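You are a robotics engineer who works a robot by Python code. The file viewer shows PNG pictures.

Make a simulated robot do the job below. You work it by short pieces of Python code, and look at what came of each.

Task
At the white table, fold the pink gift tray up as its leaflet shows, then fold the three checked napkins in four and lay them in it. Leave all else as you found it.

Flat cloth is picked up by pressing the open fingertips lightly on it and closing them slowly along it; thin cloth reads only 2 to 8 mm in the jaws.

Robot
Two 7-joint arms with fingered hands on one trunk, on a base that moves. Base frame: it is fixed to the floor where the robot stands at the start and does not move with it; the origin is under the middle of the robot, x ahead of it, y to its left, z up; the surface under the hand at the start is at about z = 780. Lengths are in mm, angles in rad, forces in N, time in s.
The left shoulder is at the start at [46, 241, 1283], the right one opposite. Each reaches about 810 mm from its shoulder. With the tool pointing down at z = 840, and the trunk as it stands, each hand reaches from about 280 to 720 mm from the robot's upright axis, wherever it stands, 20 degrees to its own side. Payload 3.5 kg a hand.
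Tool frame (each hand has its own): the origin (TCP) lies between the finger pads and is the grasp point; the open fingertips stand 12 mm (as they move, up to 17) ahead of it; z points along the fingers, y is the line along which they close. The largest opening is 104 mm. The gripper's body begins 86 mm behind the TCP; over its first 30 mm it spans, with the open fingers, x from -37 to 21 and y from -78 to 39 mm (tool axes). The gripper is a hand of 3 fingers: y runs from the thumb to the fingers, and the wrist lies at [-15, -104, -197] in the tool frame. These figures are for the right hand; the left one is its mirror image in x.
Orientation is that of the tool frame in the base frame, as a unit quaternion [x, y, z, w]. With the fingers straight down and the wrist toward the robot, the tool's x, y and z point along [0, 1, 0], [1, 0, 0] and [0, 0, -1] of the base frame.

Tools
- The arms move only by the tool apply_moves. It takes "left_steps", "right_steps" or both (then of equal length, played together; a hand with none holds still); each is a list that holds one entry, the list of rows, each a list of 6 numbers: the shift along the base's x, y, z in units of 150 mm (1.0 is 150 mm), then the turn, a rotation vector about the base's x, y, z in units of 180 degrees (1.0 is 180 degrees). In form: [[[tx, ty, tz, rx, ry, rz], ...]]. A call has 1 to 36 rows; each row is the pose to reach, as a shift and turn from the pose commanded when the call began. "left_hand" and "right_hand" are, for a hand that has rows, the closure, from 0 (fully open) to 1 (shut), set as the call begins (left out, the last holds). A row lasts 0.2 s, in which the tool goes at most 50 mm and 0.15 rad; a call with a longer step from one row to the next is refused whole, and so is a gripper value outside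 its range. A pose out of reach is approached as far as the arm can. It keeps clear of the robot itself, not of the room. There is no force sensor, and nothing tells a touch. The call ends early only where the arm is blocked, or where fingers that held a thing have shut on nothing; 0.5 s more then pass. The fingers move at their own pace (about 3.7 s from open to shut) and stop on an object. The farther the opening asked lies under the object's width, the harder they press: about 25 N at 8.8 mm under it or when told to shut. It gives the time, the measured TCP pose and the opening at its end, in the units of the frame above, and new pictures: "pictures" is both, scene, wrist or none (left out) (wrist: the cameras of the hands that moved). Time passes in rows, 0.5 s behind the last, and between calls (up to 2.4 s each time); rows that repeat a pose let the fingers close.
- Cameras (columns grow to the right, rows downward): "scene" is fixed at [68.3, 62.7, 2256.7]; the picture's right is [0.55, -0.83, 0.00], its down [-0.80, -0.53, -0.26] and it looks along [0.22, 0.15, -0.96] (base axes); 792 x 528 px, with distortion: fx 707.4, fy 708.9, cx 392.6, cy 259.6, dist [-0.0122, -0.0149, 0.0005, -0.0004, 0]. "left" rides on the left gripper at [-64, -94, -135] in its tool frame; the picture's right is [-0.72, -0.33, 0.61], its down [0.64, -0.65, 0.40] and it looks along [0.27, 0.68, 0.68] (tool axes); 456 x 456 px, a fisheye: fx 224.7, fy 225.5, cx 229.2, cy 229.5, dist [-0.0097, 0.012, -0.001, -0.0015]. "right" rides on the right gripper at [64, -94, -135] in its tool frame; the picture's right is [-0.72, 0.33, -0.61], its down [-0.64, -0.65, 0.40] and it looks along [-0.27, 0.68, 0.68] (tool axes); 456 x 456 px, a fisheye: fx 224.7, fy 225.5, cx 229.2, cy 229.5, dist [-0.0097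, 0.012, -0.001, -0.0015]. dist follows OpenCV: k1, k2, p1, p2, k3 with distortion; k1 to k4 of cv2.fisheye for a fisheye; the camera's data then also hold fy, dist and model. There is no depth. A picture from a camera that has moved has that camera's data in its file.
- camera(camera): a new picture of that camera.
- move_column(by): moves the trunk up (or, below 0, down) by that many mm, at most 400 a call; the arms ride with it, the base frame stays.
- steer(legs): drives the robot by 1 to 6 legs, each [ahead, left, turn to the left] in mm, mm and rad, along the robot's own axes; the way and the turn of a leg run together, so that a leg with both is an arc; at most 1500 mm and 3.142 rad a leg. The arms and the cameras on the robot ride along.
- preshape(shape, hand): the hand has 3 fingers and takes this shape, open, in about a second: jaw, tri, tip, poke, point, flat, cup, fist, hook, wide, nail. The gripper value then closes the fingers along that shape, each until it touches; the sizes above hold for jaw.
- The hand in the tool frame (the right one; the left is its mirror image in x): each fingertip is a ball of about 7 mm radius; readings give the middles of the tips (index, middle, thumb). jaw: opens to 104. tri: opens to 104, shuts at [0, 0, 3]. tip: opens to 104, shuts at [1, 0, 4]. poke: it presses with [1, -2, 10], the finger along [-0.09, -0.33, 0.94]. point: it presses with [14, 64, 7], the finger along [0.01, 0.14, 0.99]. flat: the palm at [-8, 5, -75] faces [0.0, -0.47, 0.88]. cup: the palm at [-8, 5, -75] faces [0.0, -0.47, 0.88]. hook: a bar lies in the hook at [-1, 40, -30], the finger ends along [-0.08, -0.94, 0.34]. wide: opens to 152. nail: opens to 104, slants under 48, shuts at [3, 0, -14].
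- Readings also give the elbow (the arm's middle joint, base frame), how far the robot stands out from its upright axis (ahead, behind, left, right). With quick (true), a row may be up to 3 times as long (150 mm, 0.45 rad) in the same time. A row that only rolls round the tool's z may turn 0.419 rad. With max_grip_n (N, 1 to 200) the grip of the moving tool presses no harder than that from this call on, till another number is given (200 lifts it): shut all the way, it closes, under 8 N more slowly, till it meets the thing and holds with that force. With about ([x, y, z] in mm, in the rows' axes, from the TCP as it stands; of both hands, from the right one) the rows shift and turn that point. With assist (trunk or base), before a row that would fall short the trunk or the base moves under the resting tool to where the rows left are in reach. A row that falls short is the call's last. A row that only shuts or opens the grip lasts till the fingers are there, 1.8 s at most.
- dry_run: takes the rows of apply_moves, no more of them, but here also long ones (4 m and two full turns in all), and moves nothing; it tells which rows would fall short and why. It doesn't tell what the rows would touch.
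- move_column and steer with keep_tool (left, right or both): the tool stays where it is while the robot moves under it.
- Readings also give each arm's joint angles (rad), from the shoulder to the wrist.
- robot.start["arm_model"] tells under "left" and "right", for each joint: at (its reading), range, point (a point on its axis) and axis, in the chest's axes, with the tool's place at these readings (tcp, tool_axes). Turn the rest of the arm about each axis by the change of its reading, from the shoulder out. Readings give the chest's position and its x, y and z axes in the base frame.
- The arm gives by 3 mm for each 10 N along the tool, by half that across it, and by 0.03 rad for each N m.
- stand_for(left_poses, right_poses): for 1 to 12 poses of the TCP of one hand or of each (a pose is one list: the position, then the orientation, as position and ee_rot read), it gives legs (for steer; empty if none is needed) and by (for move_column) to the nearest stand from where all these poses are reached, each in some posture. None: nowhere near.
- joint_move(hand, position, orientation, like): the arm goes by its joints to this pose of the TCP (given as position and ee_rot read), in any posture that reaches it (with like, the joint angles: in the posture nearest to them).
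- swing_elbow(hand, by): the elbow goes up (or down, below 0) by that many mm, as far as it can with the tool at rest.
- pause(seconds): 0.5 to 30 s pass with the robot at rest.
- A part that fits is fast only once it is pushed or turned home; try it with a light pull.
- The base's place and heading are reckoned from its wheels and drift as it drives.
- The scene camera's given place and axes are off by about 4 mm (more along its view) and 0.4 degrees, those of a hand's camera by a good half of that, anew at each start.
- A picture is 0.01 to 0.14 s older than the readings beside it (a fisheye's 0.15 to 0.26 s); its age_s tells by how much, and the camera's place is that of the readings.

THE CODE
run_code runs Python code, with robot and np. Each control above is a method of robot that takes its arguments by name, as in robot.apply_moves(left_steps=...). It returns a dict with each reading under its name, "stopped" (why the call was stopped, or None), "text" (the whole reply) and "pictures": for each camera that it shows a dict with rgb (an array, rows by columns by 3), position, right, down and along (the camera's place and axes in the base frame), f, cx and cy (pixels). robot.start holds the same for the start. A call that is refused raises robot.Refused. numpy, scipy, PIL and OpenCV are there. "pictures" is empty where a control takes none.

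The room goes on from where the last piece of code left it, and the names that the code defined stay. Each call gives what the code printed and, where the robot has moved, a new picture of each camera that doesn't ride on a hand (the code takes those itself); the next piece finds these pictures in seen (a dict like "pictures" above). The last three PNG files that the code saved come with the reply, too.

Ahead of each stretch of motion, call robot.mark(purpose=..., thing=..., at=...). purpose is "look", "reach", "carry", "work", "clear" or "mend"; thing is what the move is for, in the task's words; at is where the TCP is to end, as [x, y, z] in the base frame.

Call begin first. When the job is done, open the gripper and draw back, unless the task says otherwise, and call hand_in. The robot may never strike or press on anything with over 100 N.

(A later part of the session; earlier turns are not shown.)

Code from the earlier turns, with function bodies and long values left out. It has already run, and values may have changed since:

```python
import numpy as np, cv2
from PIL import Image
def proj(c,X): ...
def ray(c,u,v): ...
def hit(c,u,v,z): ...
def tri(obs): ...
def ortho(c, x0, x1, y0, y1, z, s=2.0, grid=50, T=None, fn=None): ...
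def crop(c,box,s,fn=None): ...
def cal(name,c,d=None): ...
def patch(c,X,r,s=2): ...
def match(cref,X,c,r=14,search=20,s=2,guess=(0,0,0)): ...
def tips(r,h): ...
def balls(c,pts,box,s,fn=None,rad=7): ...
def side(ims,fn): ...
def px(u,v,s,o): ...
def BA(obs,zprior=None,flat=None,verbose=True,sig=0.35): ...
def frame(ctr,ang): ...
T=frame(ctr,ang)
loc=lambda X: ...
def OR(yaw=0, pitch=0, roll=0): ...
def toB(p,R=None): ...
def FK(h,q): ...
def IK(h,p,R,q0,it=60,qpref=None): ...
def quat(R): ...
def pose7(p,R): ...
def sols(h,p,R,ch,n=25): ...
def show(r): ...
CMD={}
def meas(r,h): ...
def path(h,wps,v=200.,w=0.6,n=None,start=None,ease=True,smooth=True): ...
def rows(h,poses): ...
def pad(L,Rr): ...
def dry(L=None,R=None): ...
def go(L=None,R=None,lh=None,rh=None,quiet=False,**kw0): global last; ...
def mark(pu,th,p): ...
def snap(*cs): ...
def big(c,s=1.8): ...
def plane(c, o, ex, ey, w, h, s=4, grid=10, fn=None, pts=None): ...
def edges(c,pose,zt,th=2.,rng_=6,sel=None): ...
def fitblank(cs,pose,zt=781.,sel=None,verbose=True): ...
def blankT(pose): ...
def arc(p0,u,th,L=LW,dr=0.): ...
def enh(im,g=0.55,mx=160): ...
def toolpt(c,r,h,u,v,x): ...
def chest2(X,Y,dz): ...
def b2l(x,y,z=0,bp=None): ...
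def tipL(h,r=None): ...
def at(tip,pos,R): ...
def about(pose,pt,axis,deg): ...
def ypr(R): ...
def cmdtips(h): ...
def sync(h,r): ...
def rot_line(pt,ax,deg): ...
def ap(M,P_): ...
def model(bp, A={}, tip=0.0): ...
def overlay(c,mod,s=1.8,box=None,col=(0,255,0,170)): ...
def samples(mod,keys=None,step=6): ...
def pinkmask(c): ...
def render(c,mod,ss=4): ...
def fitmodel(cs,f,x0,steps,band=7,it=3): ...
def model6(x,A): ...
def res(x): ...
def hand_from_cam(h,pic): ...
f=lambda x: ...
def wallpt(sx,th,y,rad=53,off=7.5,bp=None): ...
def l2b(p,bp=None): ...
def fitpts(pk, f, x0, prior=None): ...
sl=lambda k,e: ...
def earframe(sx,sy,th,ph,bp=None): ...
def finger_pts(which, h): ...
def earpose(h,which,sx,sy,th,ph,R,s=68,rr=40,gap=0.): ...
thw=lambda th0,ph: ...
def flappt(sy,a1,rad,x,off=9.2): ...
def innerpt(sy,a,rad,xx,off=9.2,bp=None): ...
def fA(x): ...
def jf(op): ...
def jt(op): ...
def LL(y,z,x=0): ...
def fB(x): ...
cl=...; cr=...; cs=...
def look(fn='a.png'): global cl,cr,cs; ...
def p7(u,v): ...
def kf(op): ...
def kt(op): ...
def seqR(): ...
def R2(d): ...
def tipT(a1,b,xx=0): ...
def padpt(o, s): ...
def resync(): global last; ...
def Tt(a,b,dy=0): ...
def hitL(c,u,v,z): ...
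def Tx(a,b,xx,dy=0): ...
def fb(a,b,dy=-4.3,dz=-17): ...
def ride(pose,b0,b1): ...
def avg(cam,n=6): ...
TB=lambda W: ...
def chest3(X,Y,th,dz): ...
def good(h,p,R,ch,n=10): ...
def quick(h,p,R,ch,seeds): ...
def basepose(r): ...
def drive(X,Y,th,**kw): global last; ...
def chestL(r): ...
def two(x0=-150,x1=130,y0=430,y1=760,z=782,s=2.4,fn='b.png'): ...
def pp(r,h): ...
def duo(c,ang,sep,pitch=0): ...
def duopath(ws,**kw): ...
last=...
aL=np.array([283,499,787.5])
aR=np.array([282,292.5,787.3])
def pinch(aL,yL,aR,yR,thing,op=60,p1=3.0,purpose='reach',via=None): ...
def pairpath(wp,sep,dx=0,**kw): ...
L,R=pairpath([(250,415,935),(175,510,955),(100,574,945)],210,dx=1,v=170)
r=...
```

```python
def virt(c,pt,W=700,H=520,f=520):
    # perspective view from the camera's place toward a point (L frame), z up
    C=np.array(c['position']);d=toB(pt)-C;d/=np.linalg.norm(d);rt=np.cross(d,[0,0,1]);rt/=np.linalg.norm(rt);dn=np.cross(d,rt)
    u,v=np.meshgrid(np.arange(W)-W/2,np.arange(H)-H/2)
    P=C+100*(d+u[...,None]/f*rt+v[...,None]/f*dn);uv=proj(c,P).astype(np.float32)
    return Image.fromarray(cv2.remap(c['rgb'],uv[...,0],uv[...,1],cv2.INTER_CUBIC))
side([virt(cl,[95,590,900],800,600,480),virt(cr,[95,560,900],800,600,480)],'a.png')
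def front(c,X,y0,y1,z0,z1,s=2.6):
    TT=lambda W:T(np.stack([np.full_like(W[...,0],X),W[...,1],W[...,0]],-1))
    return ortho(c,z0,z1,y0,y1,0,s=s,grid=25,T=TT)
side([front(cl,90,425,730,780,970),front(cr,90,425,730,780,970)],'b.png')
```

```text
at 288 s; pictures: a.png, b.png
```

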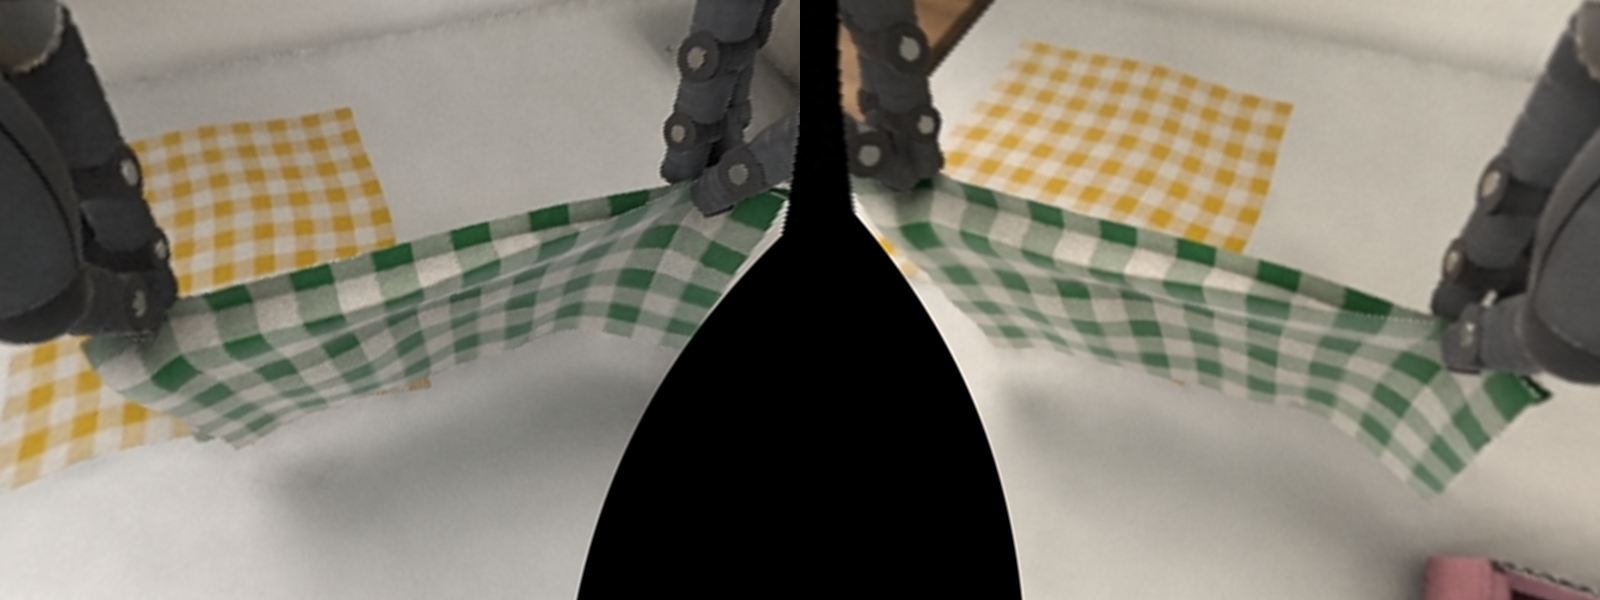

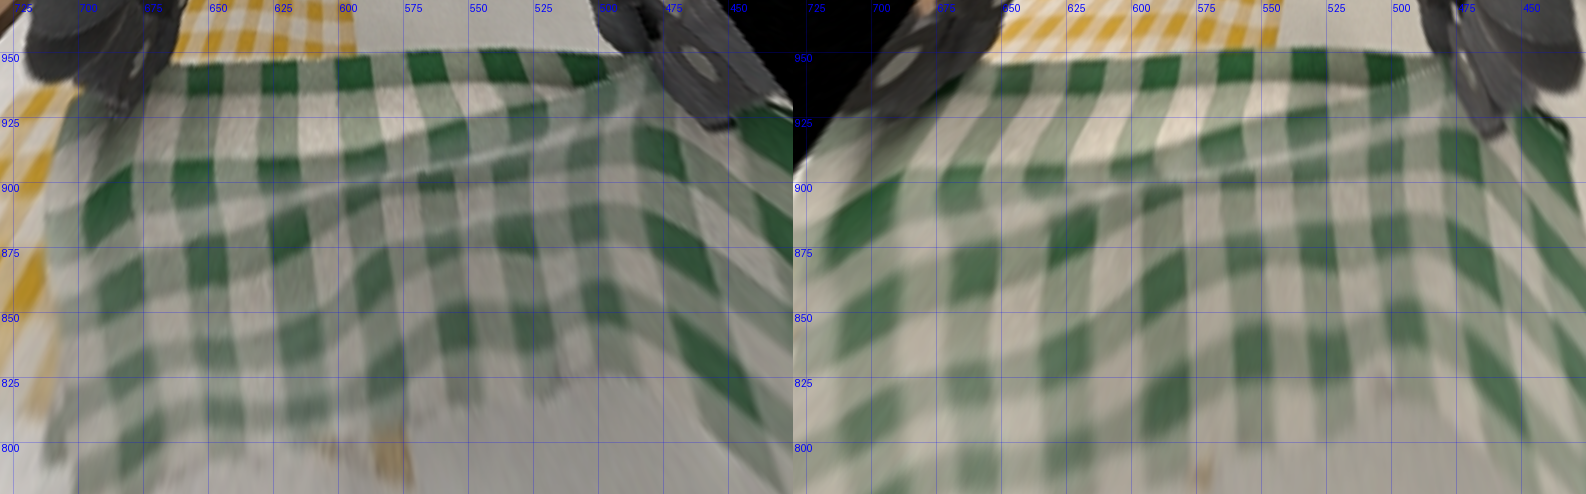

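```python
L,R=pairpath([(86,574,915),(62,574,893),(12,574,844),(-32,574,804),(-40,574,798)],210,dx=1,v=110)
ex=[(L[-1][0]+[-12,0,6],OR(0)),(L[-1][0]+[-12,0,28],OR(-4))];exR=[(R[-1][0]+[-12,0,6],OR(0)),(R[-1][0]+[-12,0,28],OR(4))]
if dry(L+ex,R+exR):
    mark('work','green napkin',R[-1][0])
    r=go(L,R);look();two(-120,130,410,740)
```

```text
DRY: every row is in reach
L p [-40.9 678.5 798.4] ypr [-0.3 -0.2  0. ] gap 0.0 jaw elbow [-331.  903.  997.] q [ 0.14  1.04 -0.52  2.39  0.31 -1.25  0.98]
    off [ 0.1 -0.5  0.4] tips [[-43.3, 672.6, 795.0], [-43.1, 689.4, 795.9], [-49.5, 677.3, 797.0]]
R p [-38.8 469.9 797.9] ypr [-0. -0.  0.] gap 0.0 jaw elbow [-120.  178.  959.] q [ 0.99  0.07 -1.52  1.88  0.19 -1.82  1.58]
    off [ 0.2  0.9 -0.1] tips [[-39.5, 475.6, 795.0], [-41.0, 459.2, 795.1], [-53.1, 469.8, 794.6]]
t 290.3 stopped None chest [-367.  409. 1166.] pitch 9.3 base [50.8, 350.0, 0.15]
at 290 s; pictures: scene, a.png, b.png
```

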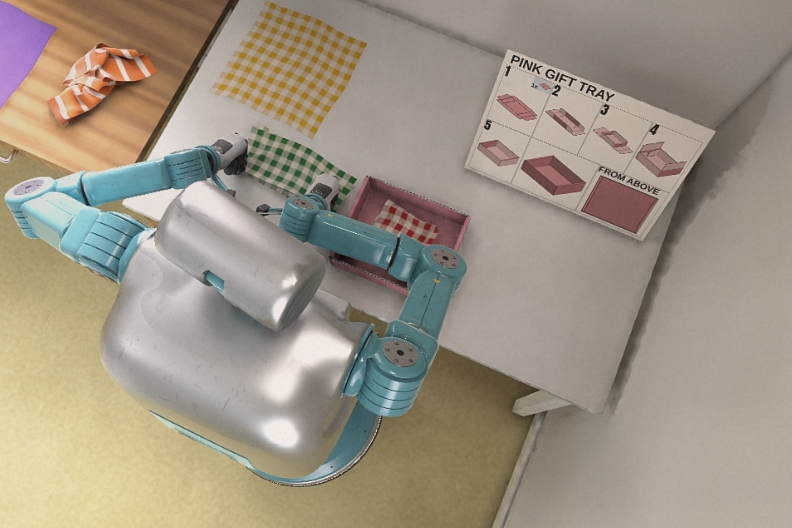

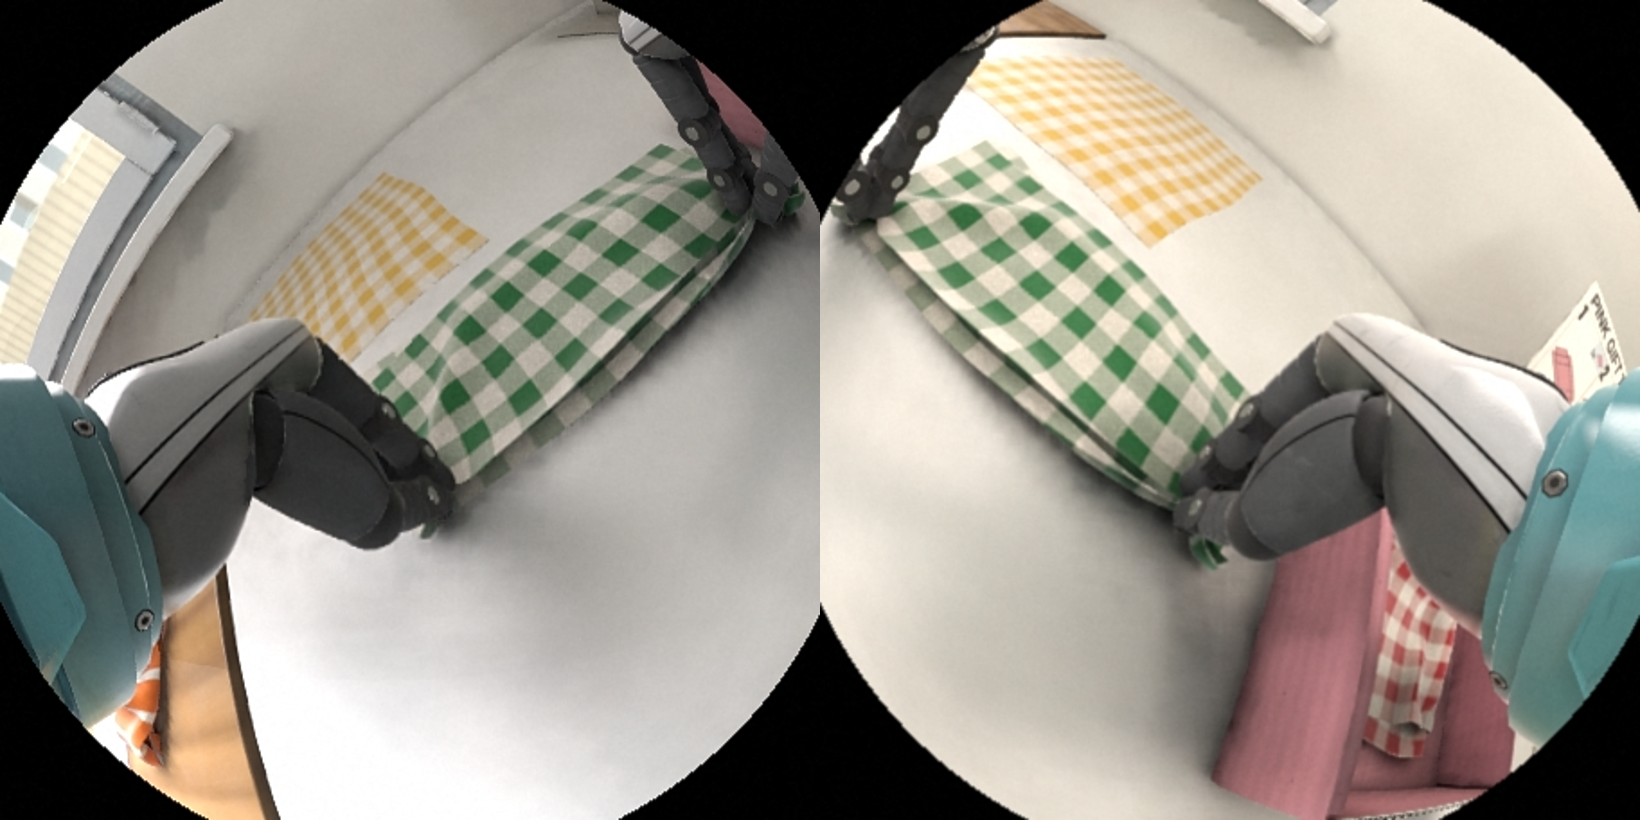

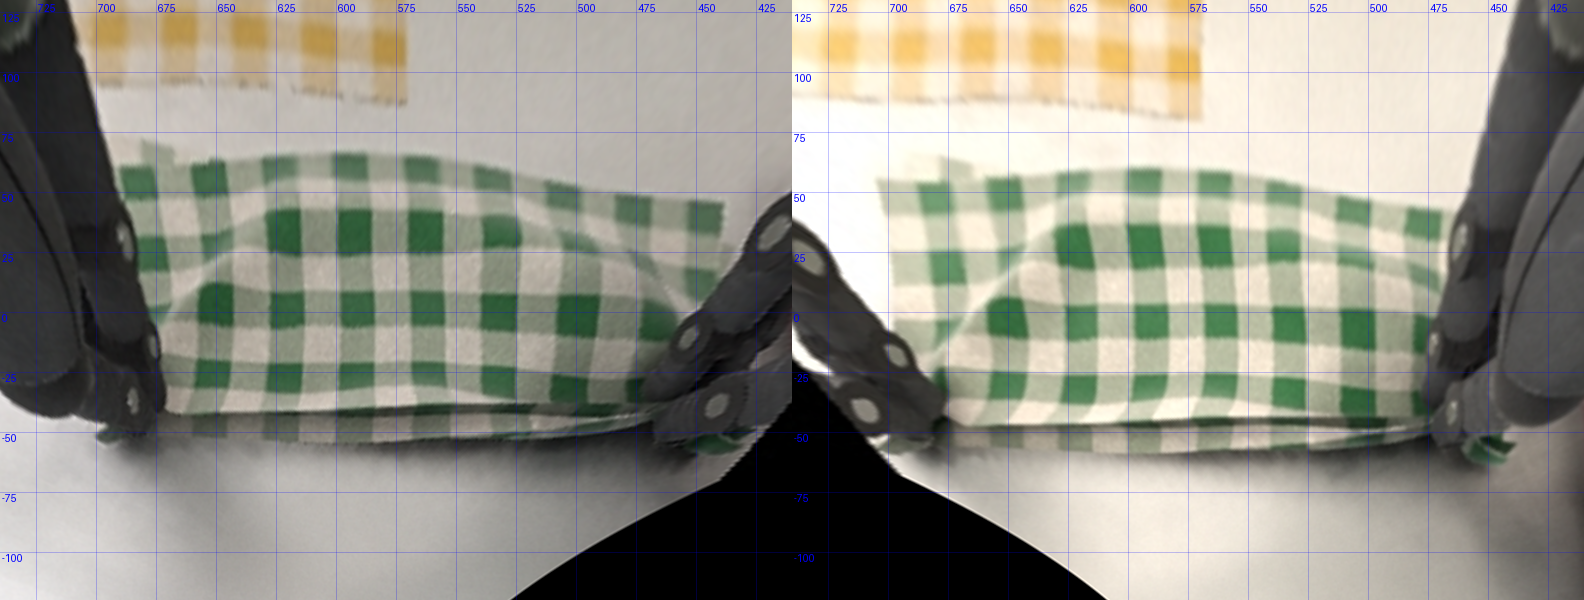

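```python
pl_,pr_=CMD['left'][0],CMD['right'][0]
L=[CMD['left']]*2+path('left',[(pl_+[-14,0,3],OR(0)),(pl_+[-14,-2,24],OR(-4)),(pl_+[15,-10,52],OR(-18))],v=100)
R=[CMD['right']]*2+path('right',[(pr_+[-14,0,3],OR(0)),(pr_+[-14,4,24],OR(4)),(pr_+[0,22,62],OR(18))],n=len(L)-2)
if dry(L,R):
    mark('clear','green napkin',R[-1][0])
    r=go(L,R,lh=1-30/104,rh=1-30/104);look();two(-120,130,410,740)
    ortho(cs,-200,130,140,740,782,s=2.2,grid=25,T=T,fn='c.png')
```

```text
DRY: every row is in reach
L p [-26.1 669.2 849.7] ypr [-18.3  -0.    0.3] gap 30.2 jaw elbow [-308.  923. 1037.] q [ 0.31  1.17 -0.48  2.4   0.68 -1.14  0.68]
    off [-0.1  0.2 -0.3] tips [[-7.2, 657.3, 845.8], [-1.8, 672.1, 845.2], [-48.1, 676.1, 847.0]]
R p [-37.5 491.3 860.7] ypr [17.5  0.2 -0.1] gap 29.8 jaw elbow [-94. 176. 992.] q [ 1.13  0.08 -1.45  2.    0.37 -1.76  1.34]
    off [1.5 0.3 0.7] tips [[-18.1, 503.5, 856.4], [-13.4, 487.4, 857.5], [-59.6, 483.7, 858.0]]
t 293.1 stopped None chest [-367.  409. 1166.] pitch 9.3 base [50.8, 350.0, 0.15]
at 293 s; pictures: scene, a.png, b.png, c.png
```

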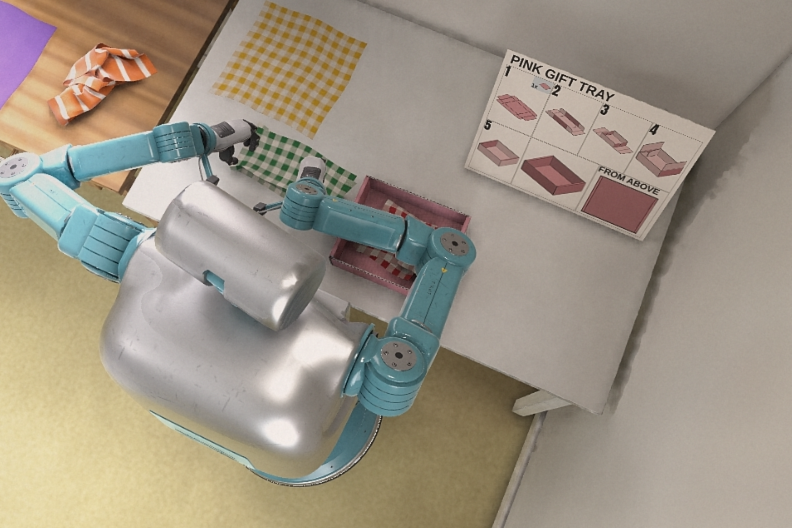

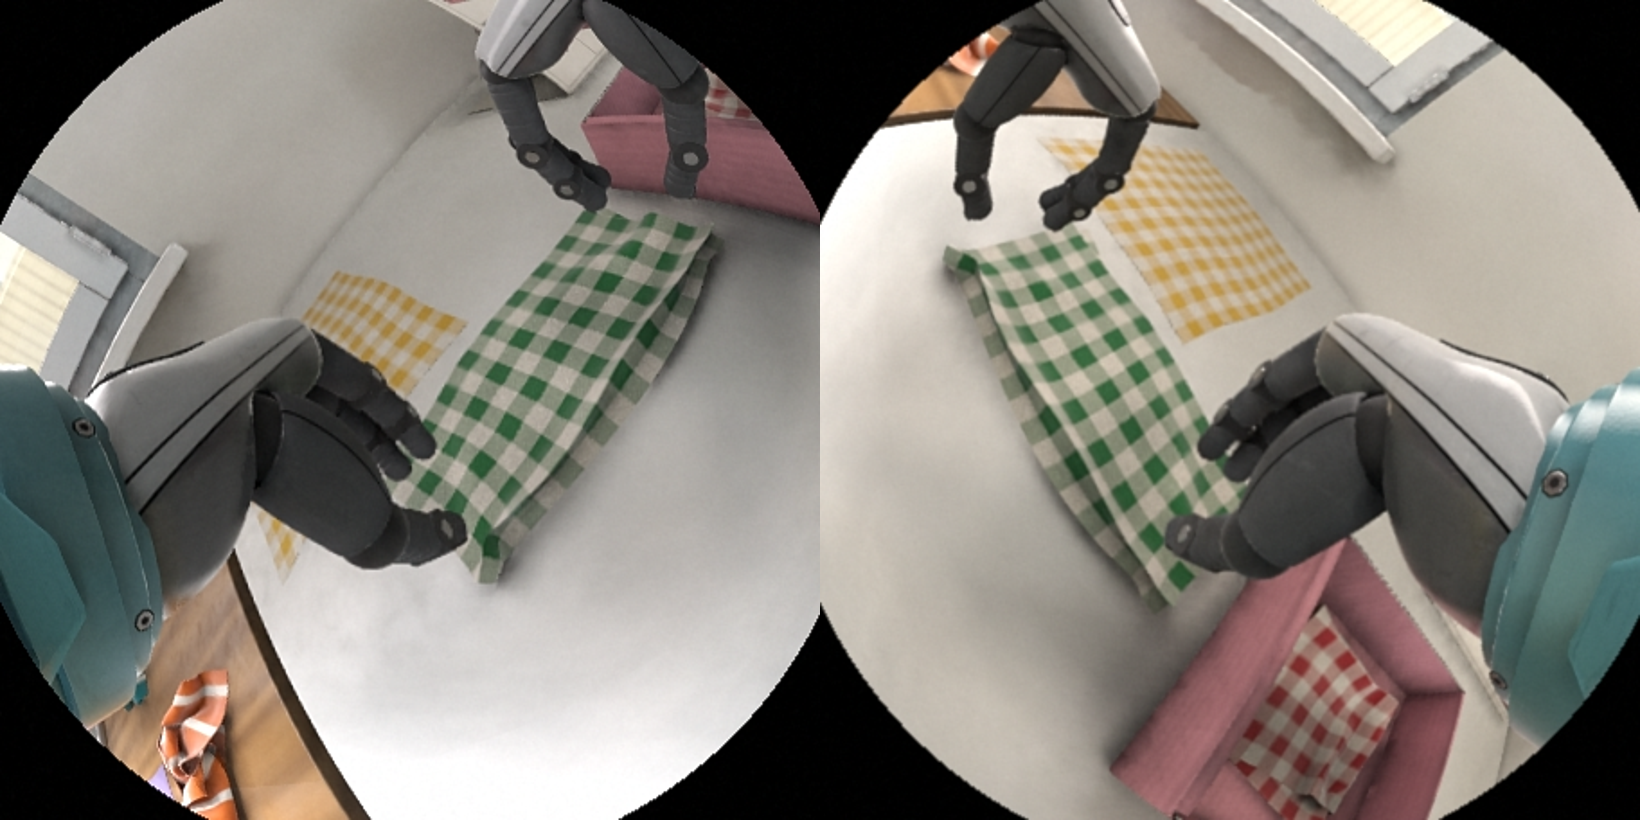

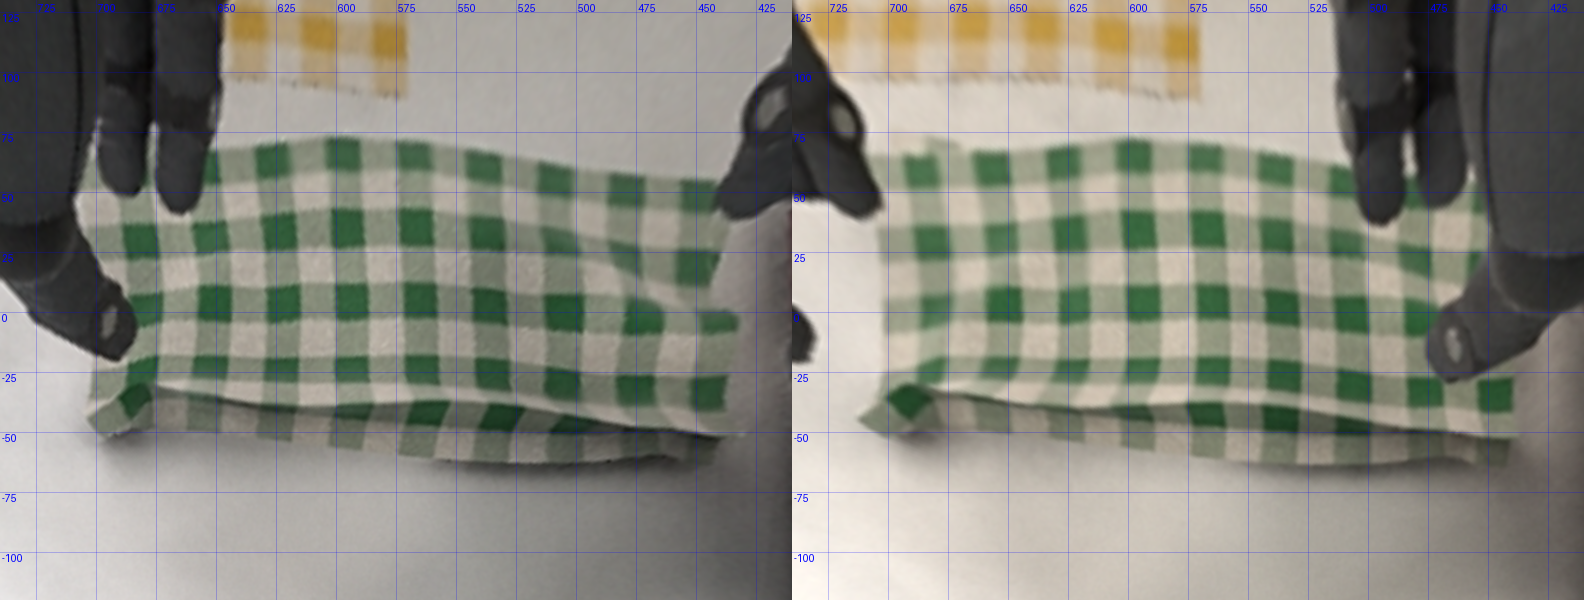

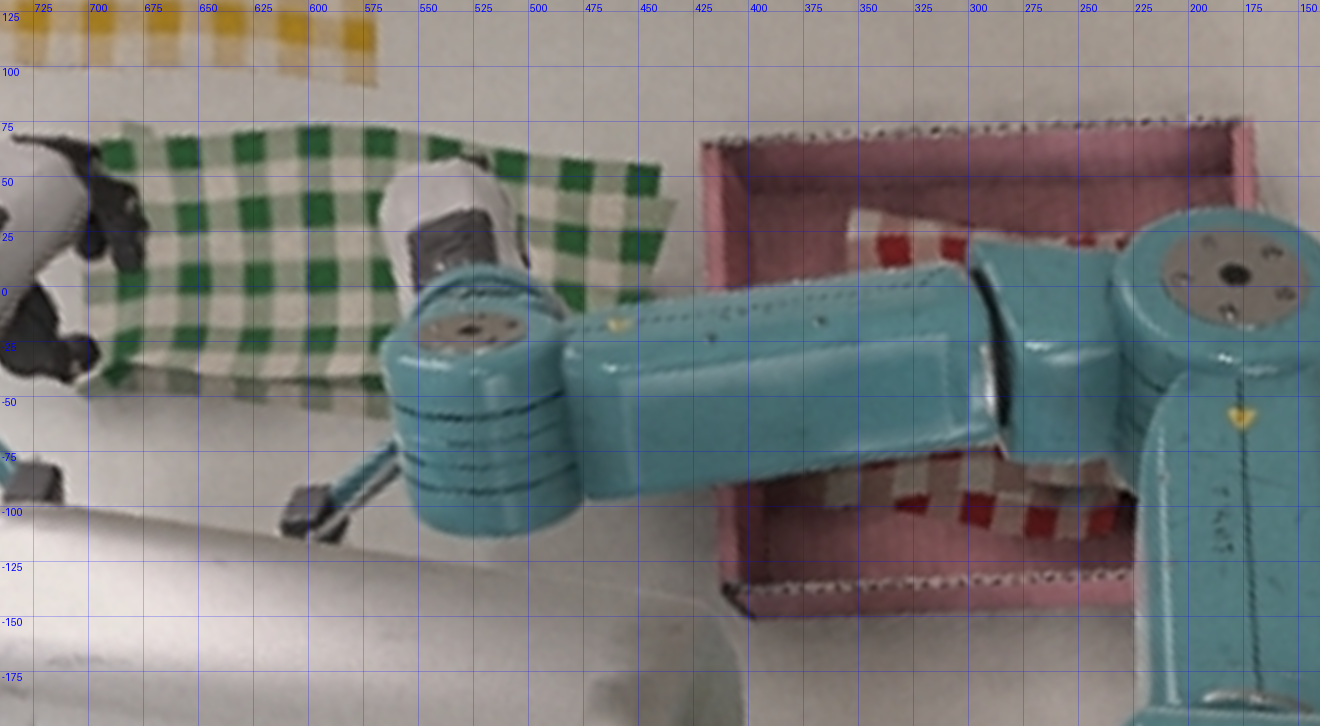

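```python
hL=np.array([40,574,835.]);hR=np.array([-35,569,835.])
R=path('right',[(np.array([-42,525,862.]),OR(58)),(hR,OR(87))],v=200,w=0.7)
L=path('left',[(np.array([25,635,858.]),OR(-62)),(hL,OR(-93))],n=len(R))
if len(L)>len(R): R=path('right',[(np.array([-42,525,862.]),OR(58)),(hR,OR(87))],n=len(L))
if dry(L,R):
    mark('reach','green napkin',hR)
    r=go(L,R,lh=1-60/104,rh=1-60/104);look();two(-120,130,410,740,784)
```

```text
DRY: every row is in reach
L p [ 40.  574.2 834.6] ypr [-93.3   0.1   0.1] gap 57.3 jaw elbow [-172.  830.  997.] q [ 0.9   0.7  -0.81  1.67  1.51 -1.38 -0.97]
    off [ 0.   0.2 -0.4] tips [[32.4, 537.6, 831.1], [48.5, 537.6, 830.8], [42.4, 612.9, 831.4]]
R p [-34.3 569.6 835.3] ypr [87.  -0.1  0.1] gap 59.5 jaw elbow [ -70.  189. 1038.] q [ 1.3   0.04 -1.52  1.54  1.16 -0.95 -0.02]
    off [0.7 0.6 0.3] tips [[-38.5, 606.8, 830.7], [-21.3, 606.5, 830.8], [-36.3, 532.6, 832.3]]
t 295.6 stopped None chest [-367.  409. 1167.] pitch 9.3 base [50.8, 350.0, 0.15]
at 296 s; pictures: scene, a.png, b.png
```

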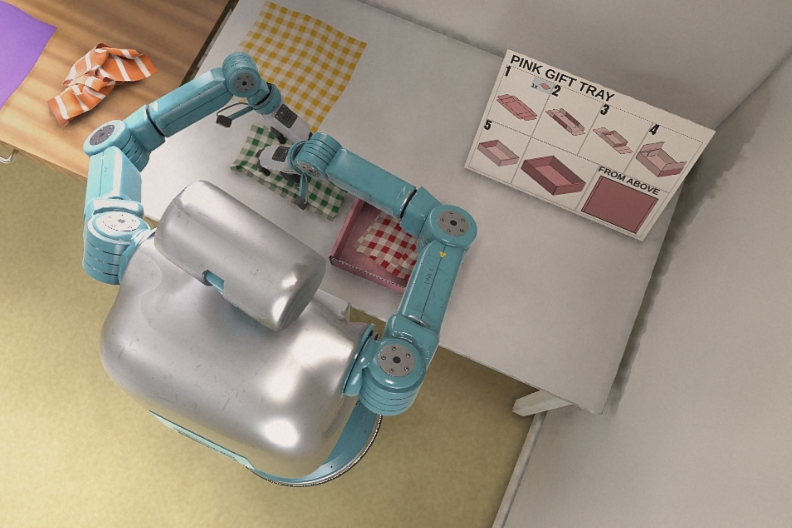

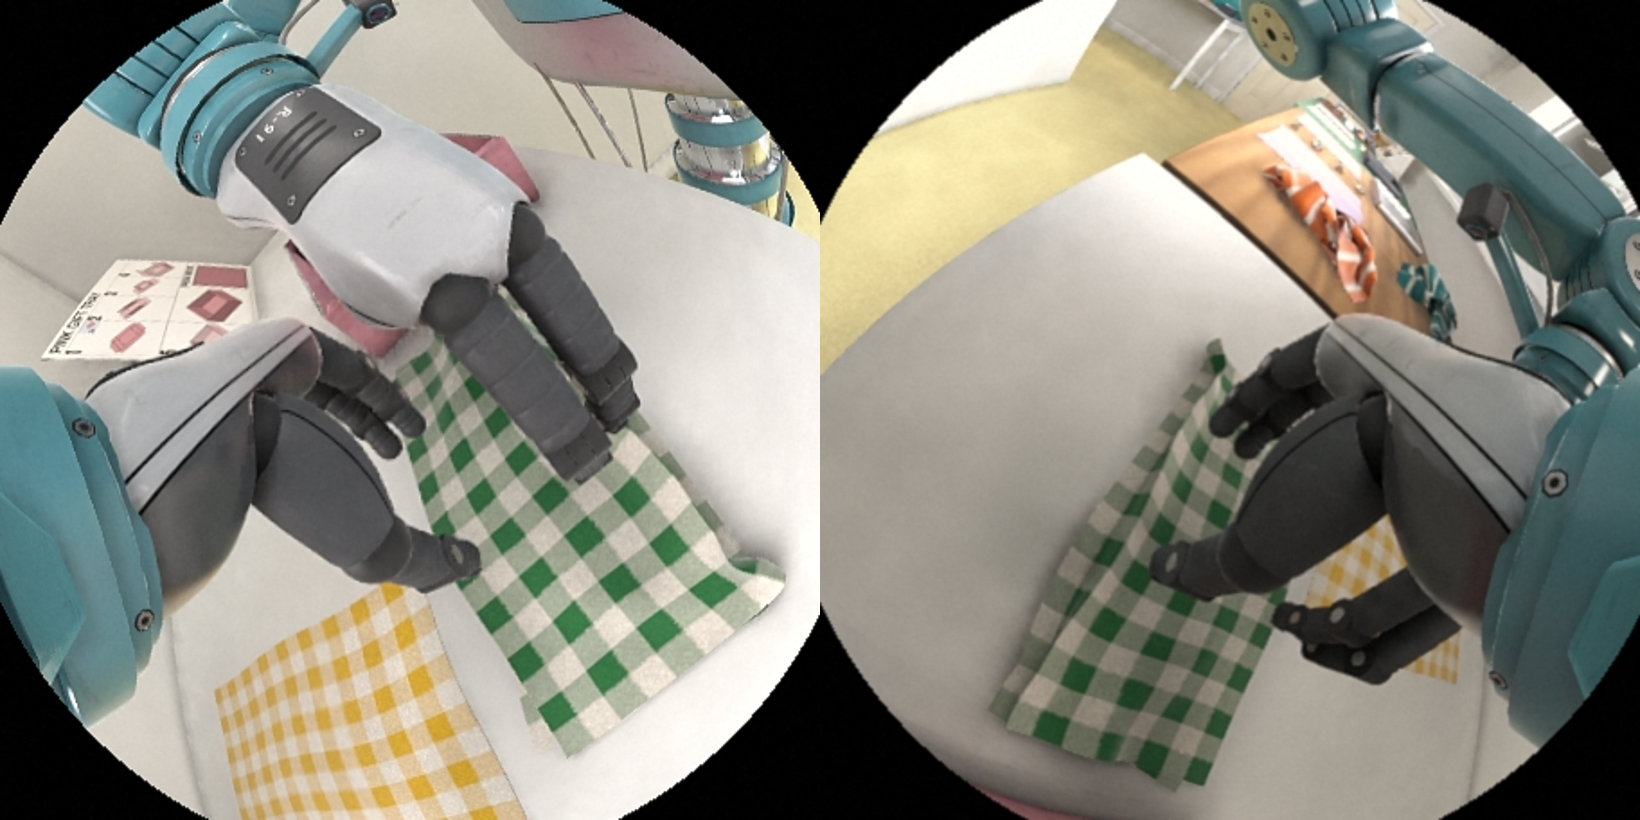

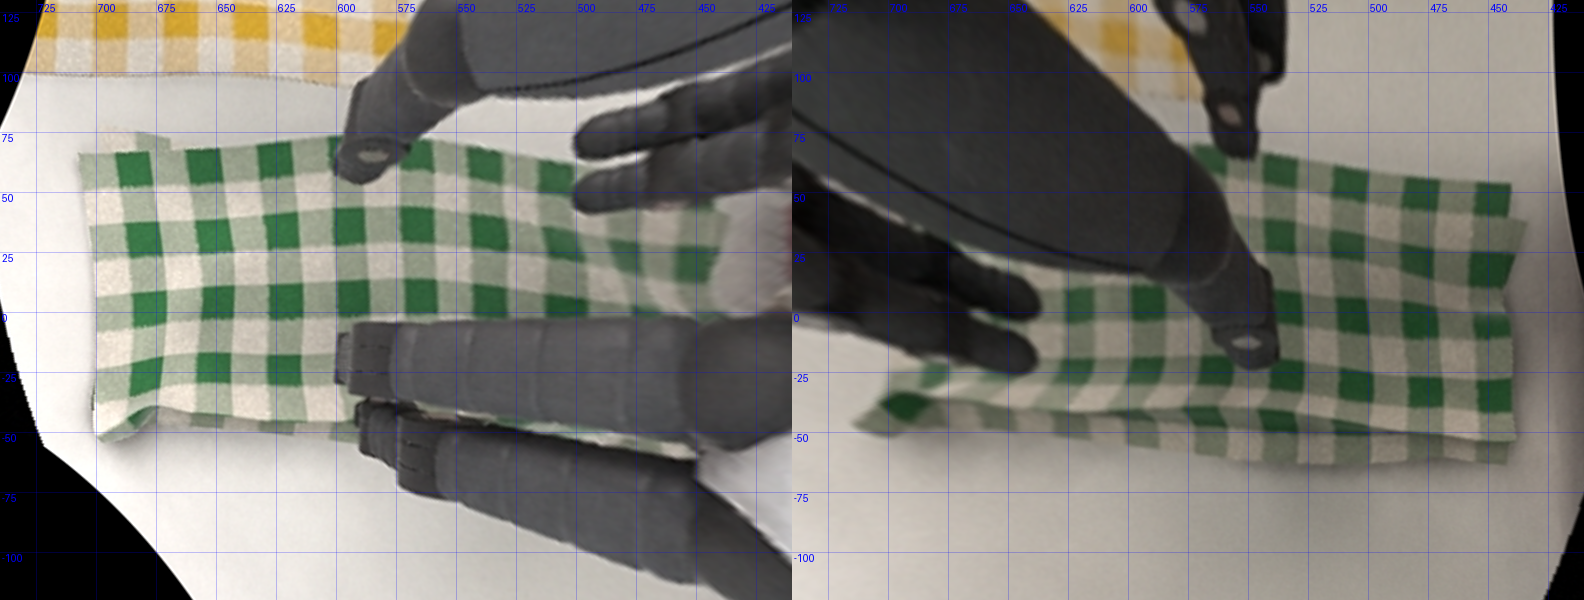

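```python
aL=np.array([41,570.5,788.5]);aR=np.array([-30,573,789.3])
r=pinch(aL,-93,aR,87,'green napkin');look()
```

```text
DRY: every row is in reach
L p [ 41.8 570.4 792.4] ypr [-93.2   0.7  -0. ] gap 58.1 jaw elbow [-177.  820.  982.] q [ 0.85  0.66 -0.83  1.58  1.48 -1.31 -1.06]
    off [ 0.8 -0.1  3.9] tips [[34.2, 533.7, 789.2], [50.4, 533.8, 788.9], [44.1, 609.1, 788.8]]
R p [-29.8 574.1 792.6] ypr [87.   1.   0.1] gap 59.6 jaw elbow [ -82.  194. 1016.] q [ 1.22  0.02 -1.55  1.44  1.13 -0.86 -0.11]
    off [0.2 1.1 3.3] tips [[-34.1, 611.3, 788.8], [-16.8, 611.0, 788.9], [-31.8, 537.1, 788.8]]
t 297.2 stopped None chest [-368.  409. 1167.] pitch 9.2 base [50.8, 350.0, 0.15]
[[-5.5, 37.0, 3.6], [10.6, 36.0, 3.9], [0.1, -38.8, 3.1]] [[6.2, 36.9, 4.5], [-11.0, 37.5, 4.4], [0.1, -37.1, 3.1]]
L p [ 41.3 569.7 792.6] ypr [-93.1   2.6   0.2] gap 0.0 jaw elbow [-180.  821.  980.] q [ 0.83  0.66 -0.81  1.57  1.51 -1.3  -1.09]
    off [ 0.3 -0.8  4.1] tips [[34.1, 568.8, 788.3], [49.5, 569.6, 790.4], [40.8, 583.1, 790.2]]
R p [-28.8 574.4 793.2] ypr [87.   3.2 -0.1] gap 0.0 jaw elbow [ -84.  188. 1012.] q [ 1.21  0.04 -1.54  1.46  1.13 -0.82 -0.12]
    off [1.2 1.4 3.9] tips [[-34.6, 573.7, 789.7], [-18.1, 575.7, 788.0], [-28.2, 560.7, 790.0]]
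t 302.3 stopped None chest [-368.  409. 1167.] pitch 9.2 base [50.8, 350.0, 0.15]
[[-7.2, 1.1, 4.3], [8.2, -0.5, 2.2], [-1.2, -13.5, 1.8]] [[5.7, -1.2, 3.4], [-10.6, 1.5, 5.3], [-1.3, -13.8, 2.4]]
at 302 s; pictures: scene, a.png
```

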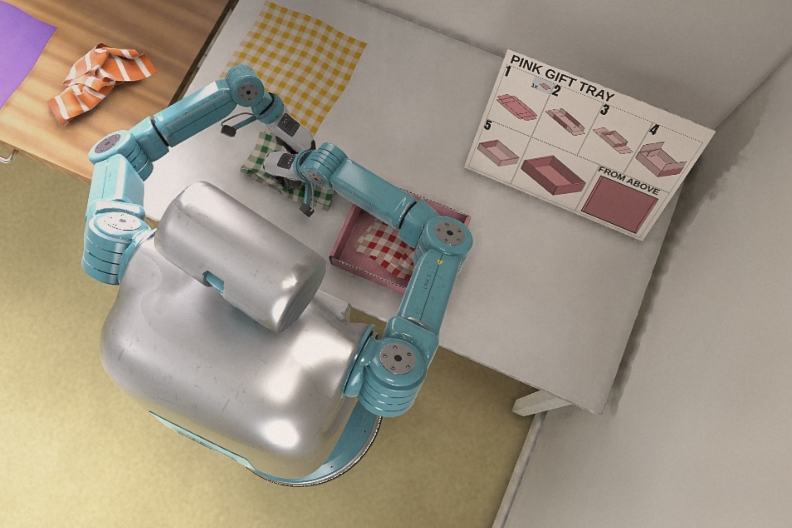

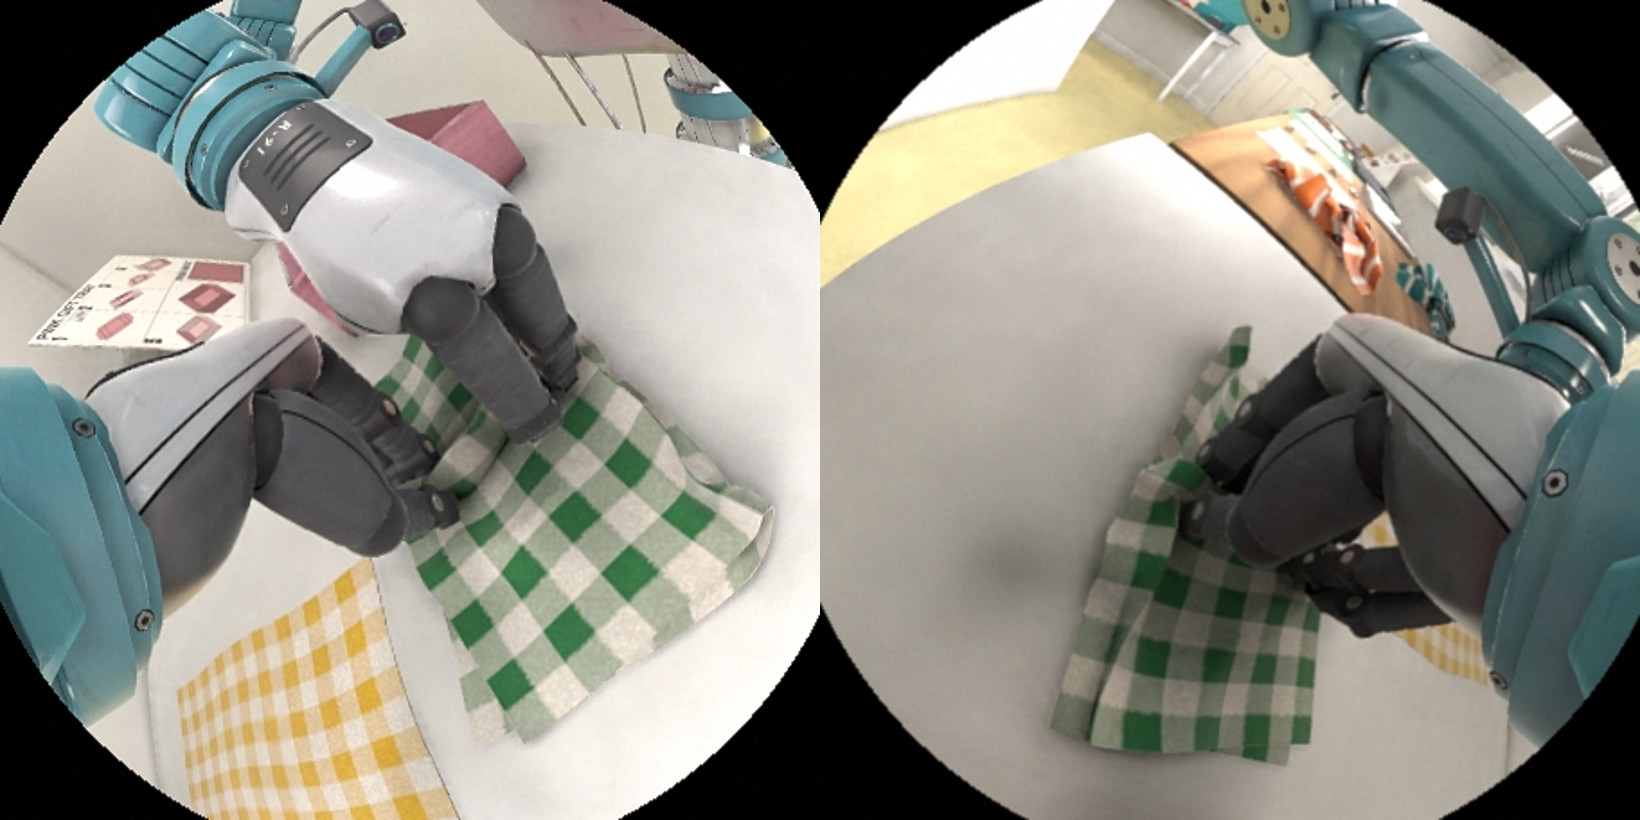

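```python
gL,gR=pp(last,'left'),pp(last,'right');print(gL,gR)
L,R=duopath([((6,572,805),-1,71),((4,572,875),-1,72)],v=100)
if dry(L,R):
    mark('work','green napkin',R[-1][0])
    r=go(L,R);look()
```

```text
[-0.35  -6.6    2.525] [-1.875 -6.825  3.375]
DRY: every row is in reach
L p [ 40.  565.2 877.5] ypr [-91.4   0.    0.3] gap 0.0 jaw elbow [-162.  831. 1008.] q [ 0.96  0.7  -0.78  1.75  1.51 -1.43 -0.83]
    off [-0.3  0.5 -0. ] tips [[32.8, 564.3, 873.2], [50.2, 567.5, 874.4], [39.1, 578.7, 875.7]]
R p [-33.4 580.2 879. ] ypr [88.8  0.2  0.2] gap 0.0 jaw elbow [ -62.  198. 1060.] q [ 1.38  0.   -1.46  1.55  1.24 -1.02 -0.04]
    off [0.4 0.7 0.6] tips [[-39.1, 579.2, 875.6], [-22.8, 581.5, 873.7], [-32.4, 566.4, 876.5]]
t 303.9 stopped None chest [-367.  409. 1166.] pitch 9.3 base [50.8, 350.0, 0.15]
at 304 s; pictures: scene, a.png
```

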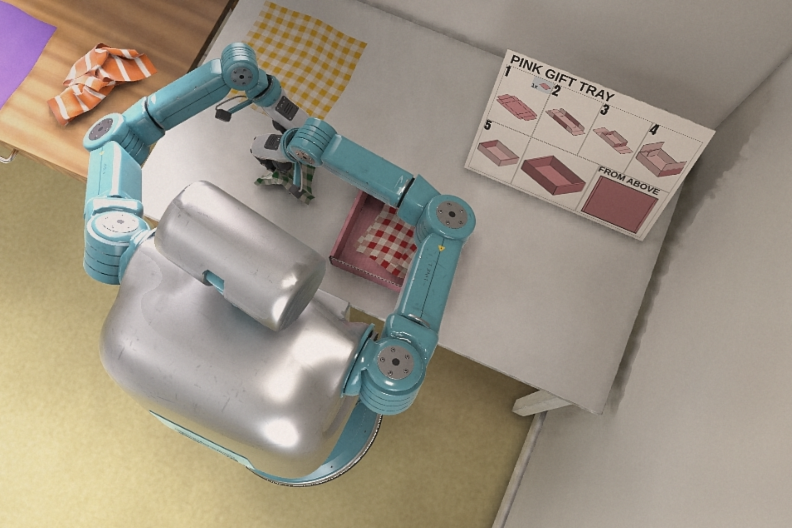

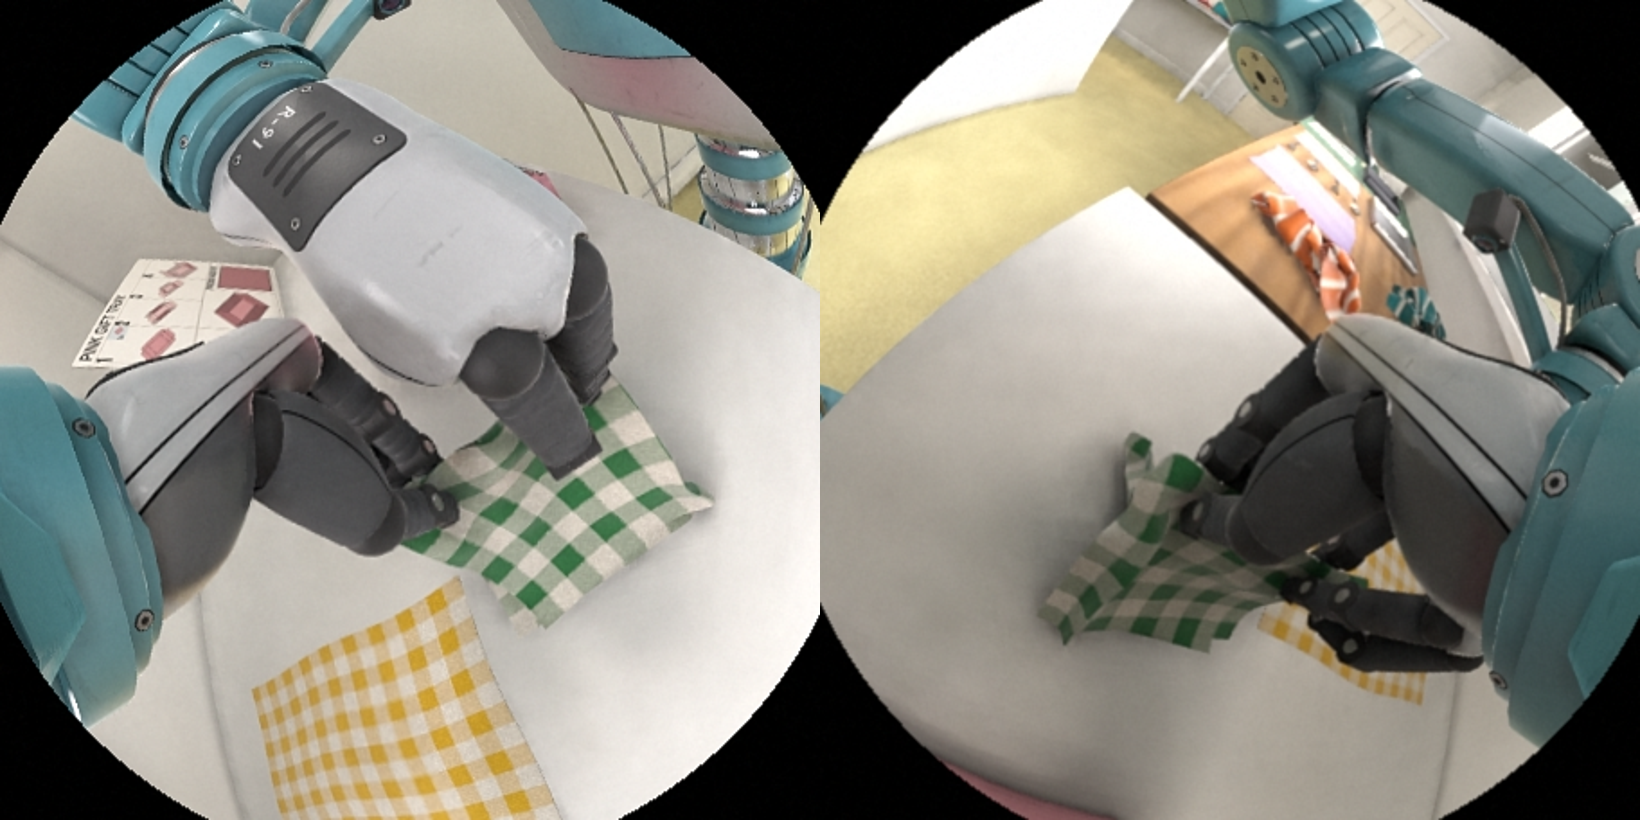

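```python
L,R=duopath([((-4,566,940),0,73),((-25,515,995),1,73),((-42,440,1002),2,73),((-48,380,992),2.3,73)],v=150)
if dry(L,R):
    mark('carry','green napkin',R[-1][0])
    r=go(L,R);look()
    side([crop(cl,(200,170,400,370),4),crop(cr,(100,220,300,420),4)],'b.png')
```

```text
DRY: every row is in reach
L p [-10.6 374.6 994.6] ypr [-87.8   0.    0.2] gap 0.0 jaw elbow [ -74.  710. 1051.] q [ 1.29  0.27 -0.96  1.88  1.35 -1.49 -0.14]
    off [ 0.3 -0.3  0.1] tips [[-17.7, 373.2, 990.3], [-0.5, 377.5, 991.4], [-12.3, 388.1, 992.8]]
R p [-85.8 385.9 995.3] ypr [92.1 -0.2  0.1] gap 0.0 jaw elbow [ -88.   18. 1104.] q [ 1.47  0.62 -1.17  2.25  1.56 -1.25 -0.01]
    off [ 0.9  0.7 -0.1] tips [[-91.4, 384.5, 991.9], [-73.6, 387.0, 991.6], [-84.0, 372.2, 992.9]]
t 306.6 stopped None chest [-367.  409. 1166.] pitch 9.3 base [50.8, 350.0, 0.15]
at 308 s; pictures: scene, a.png, b.png
```

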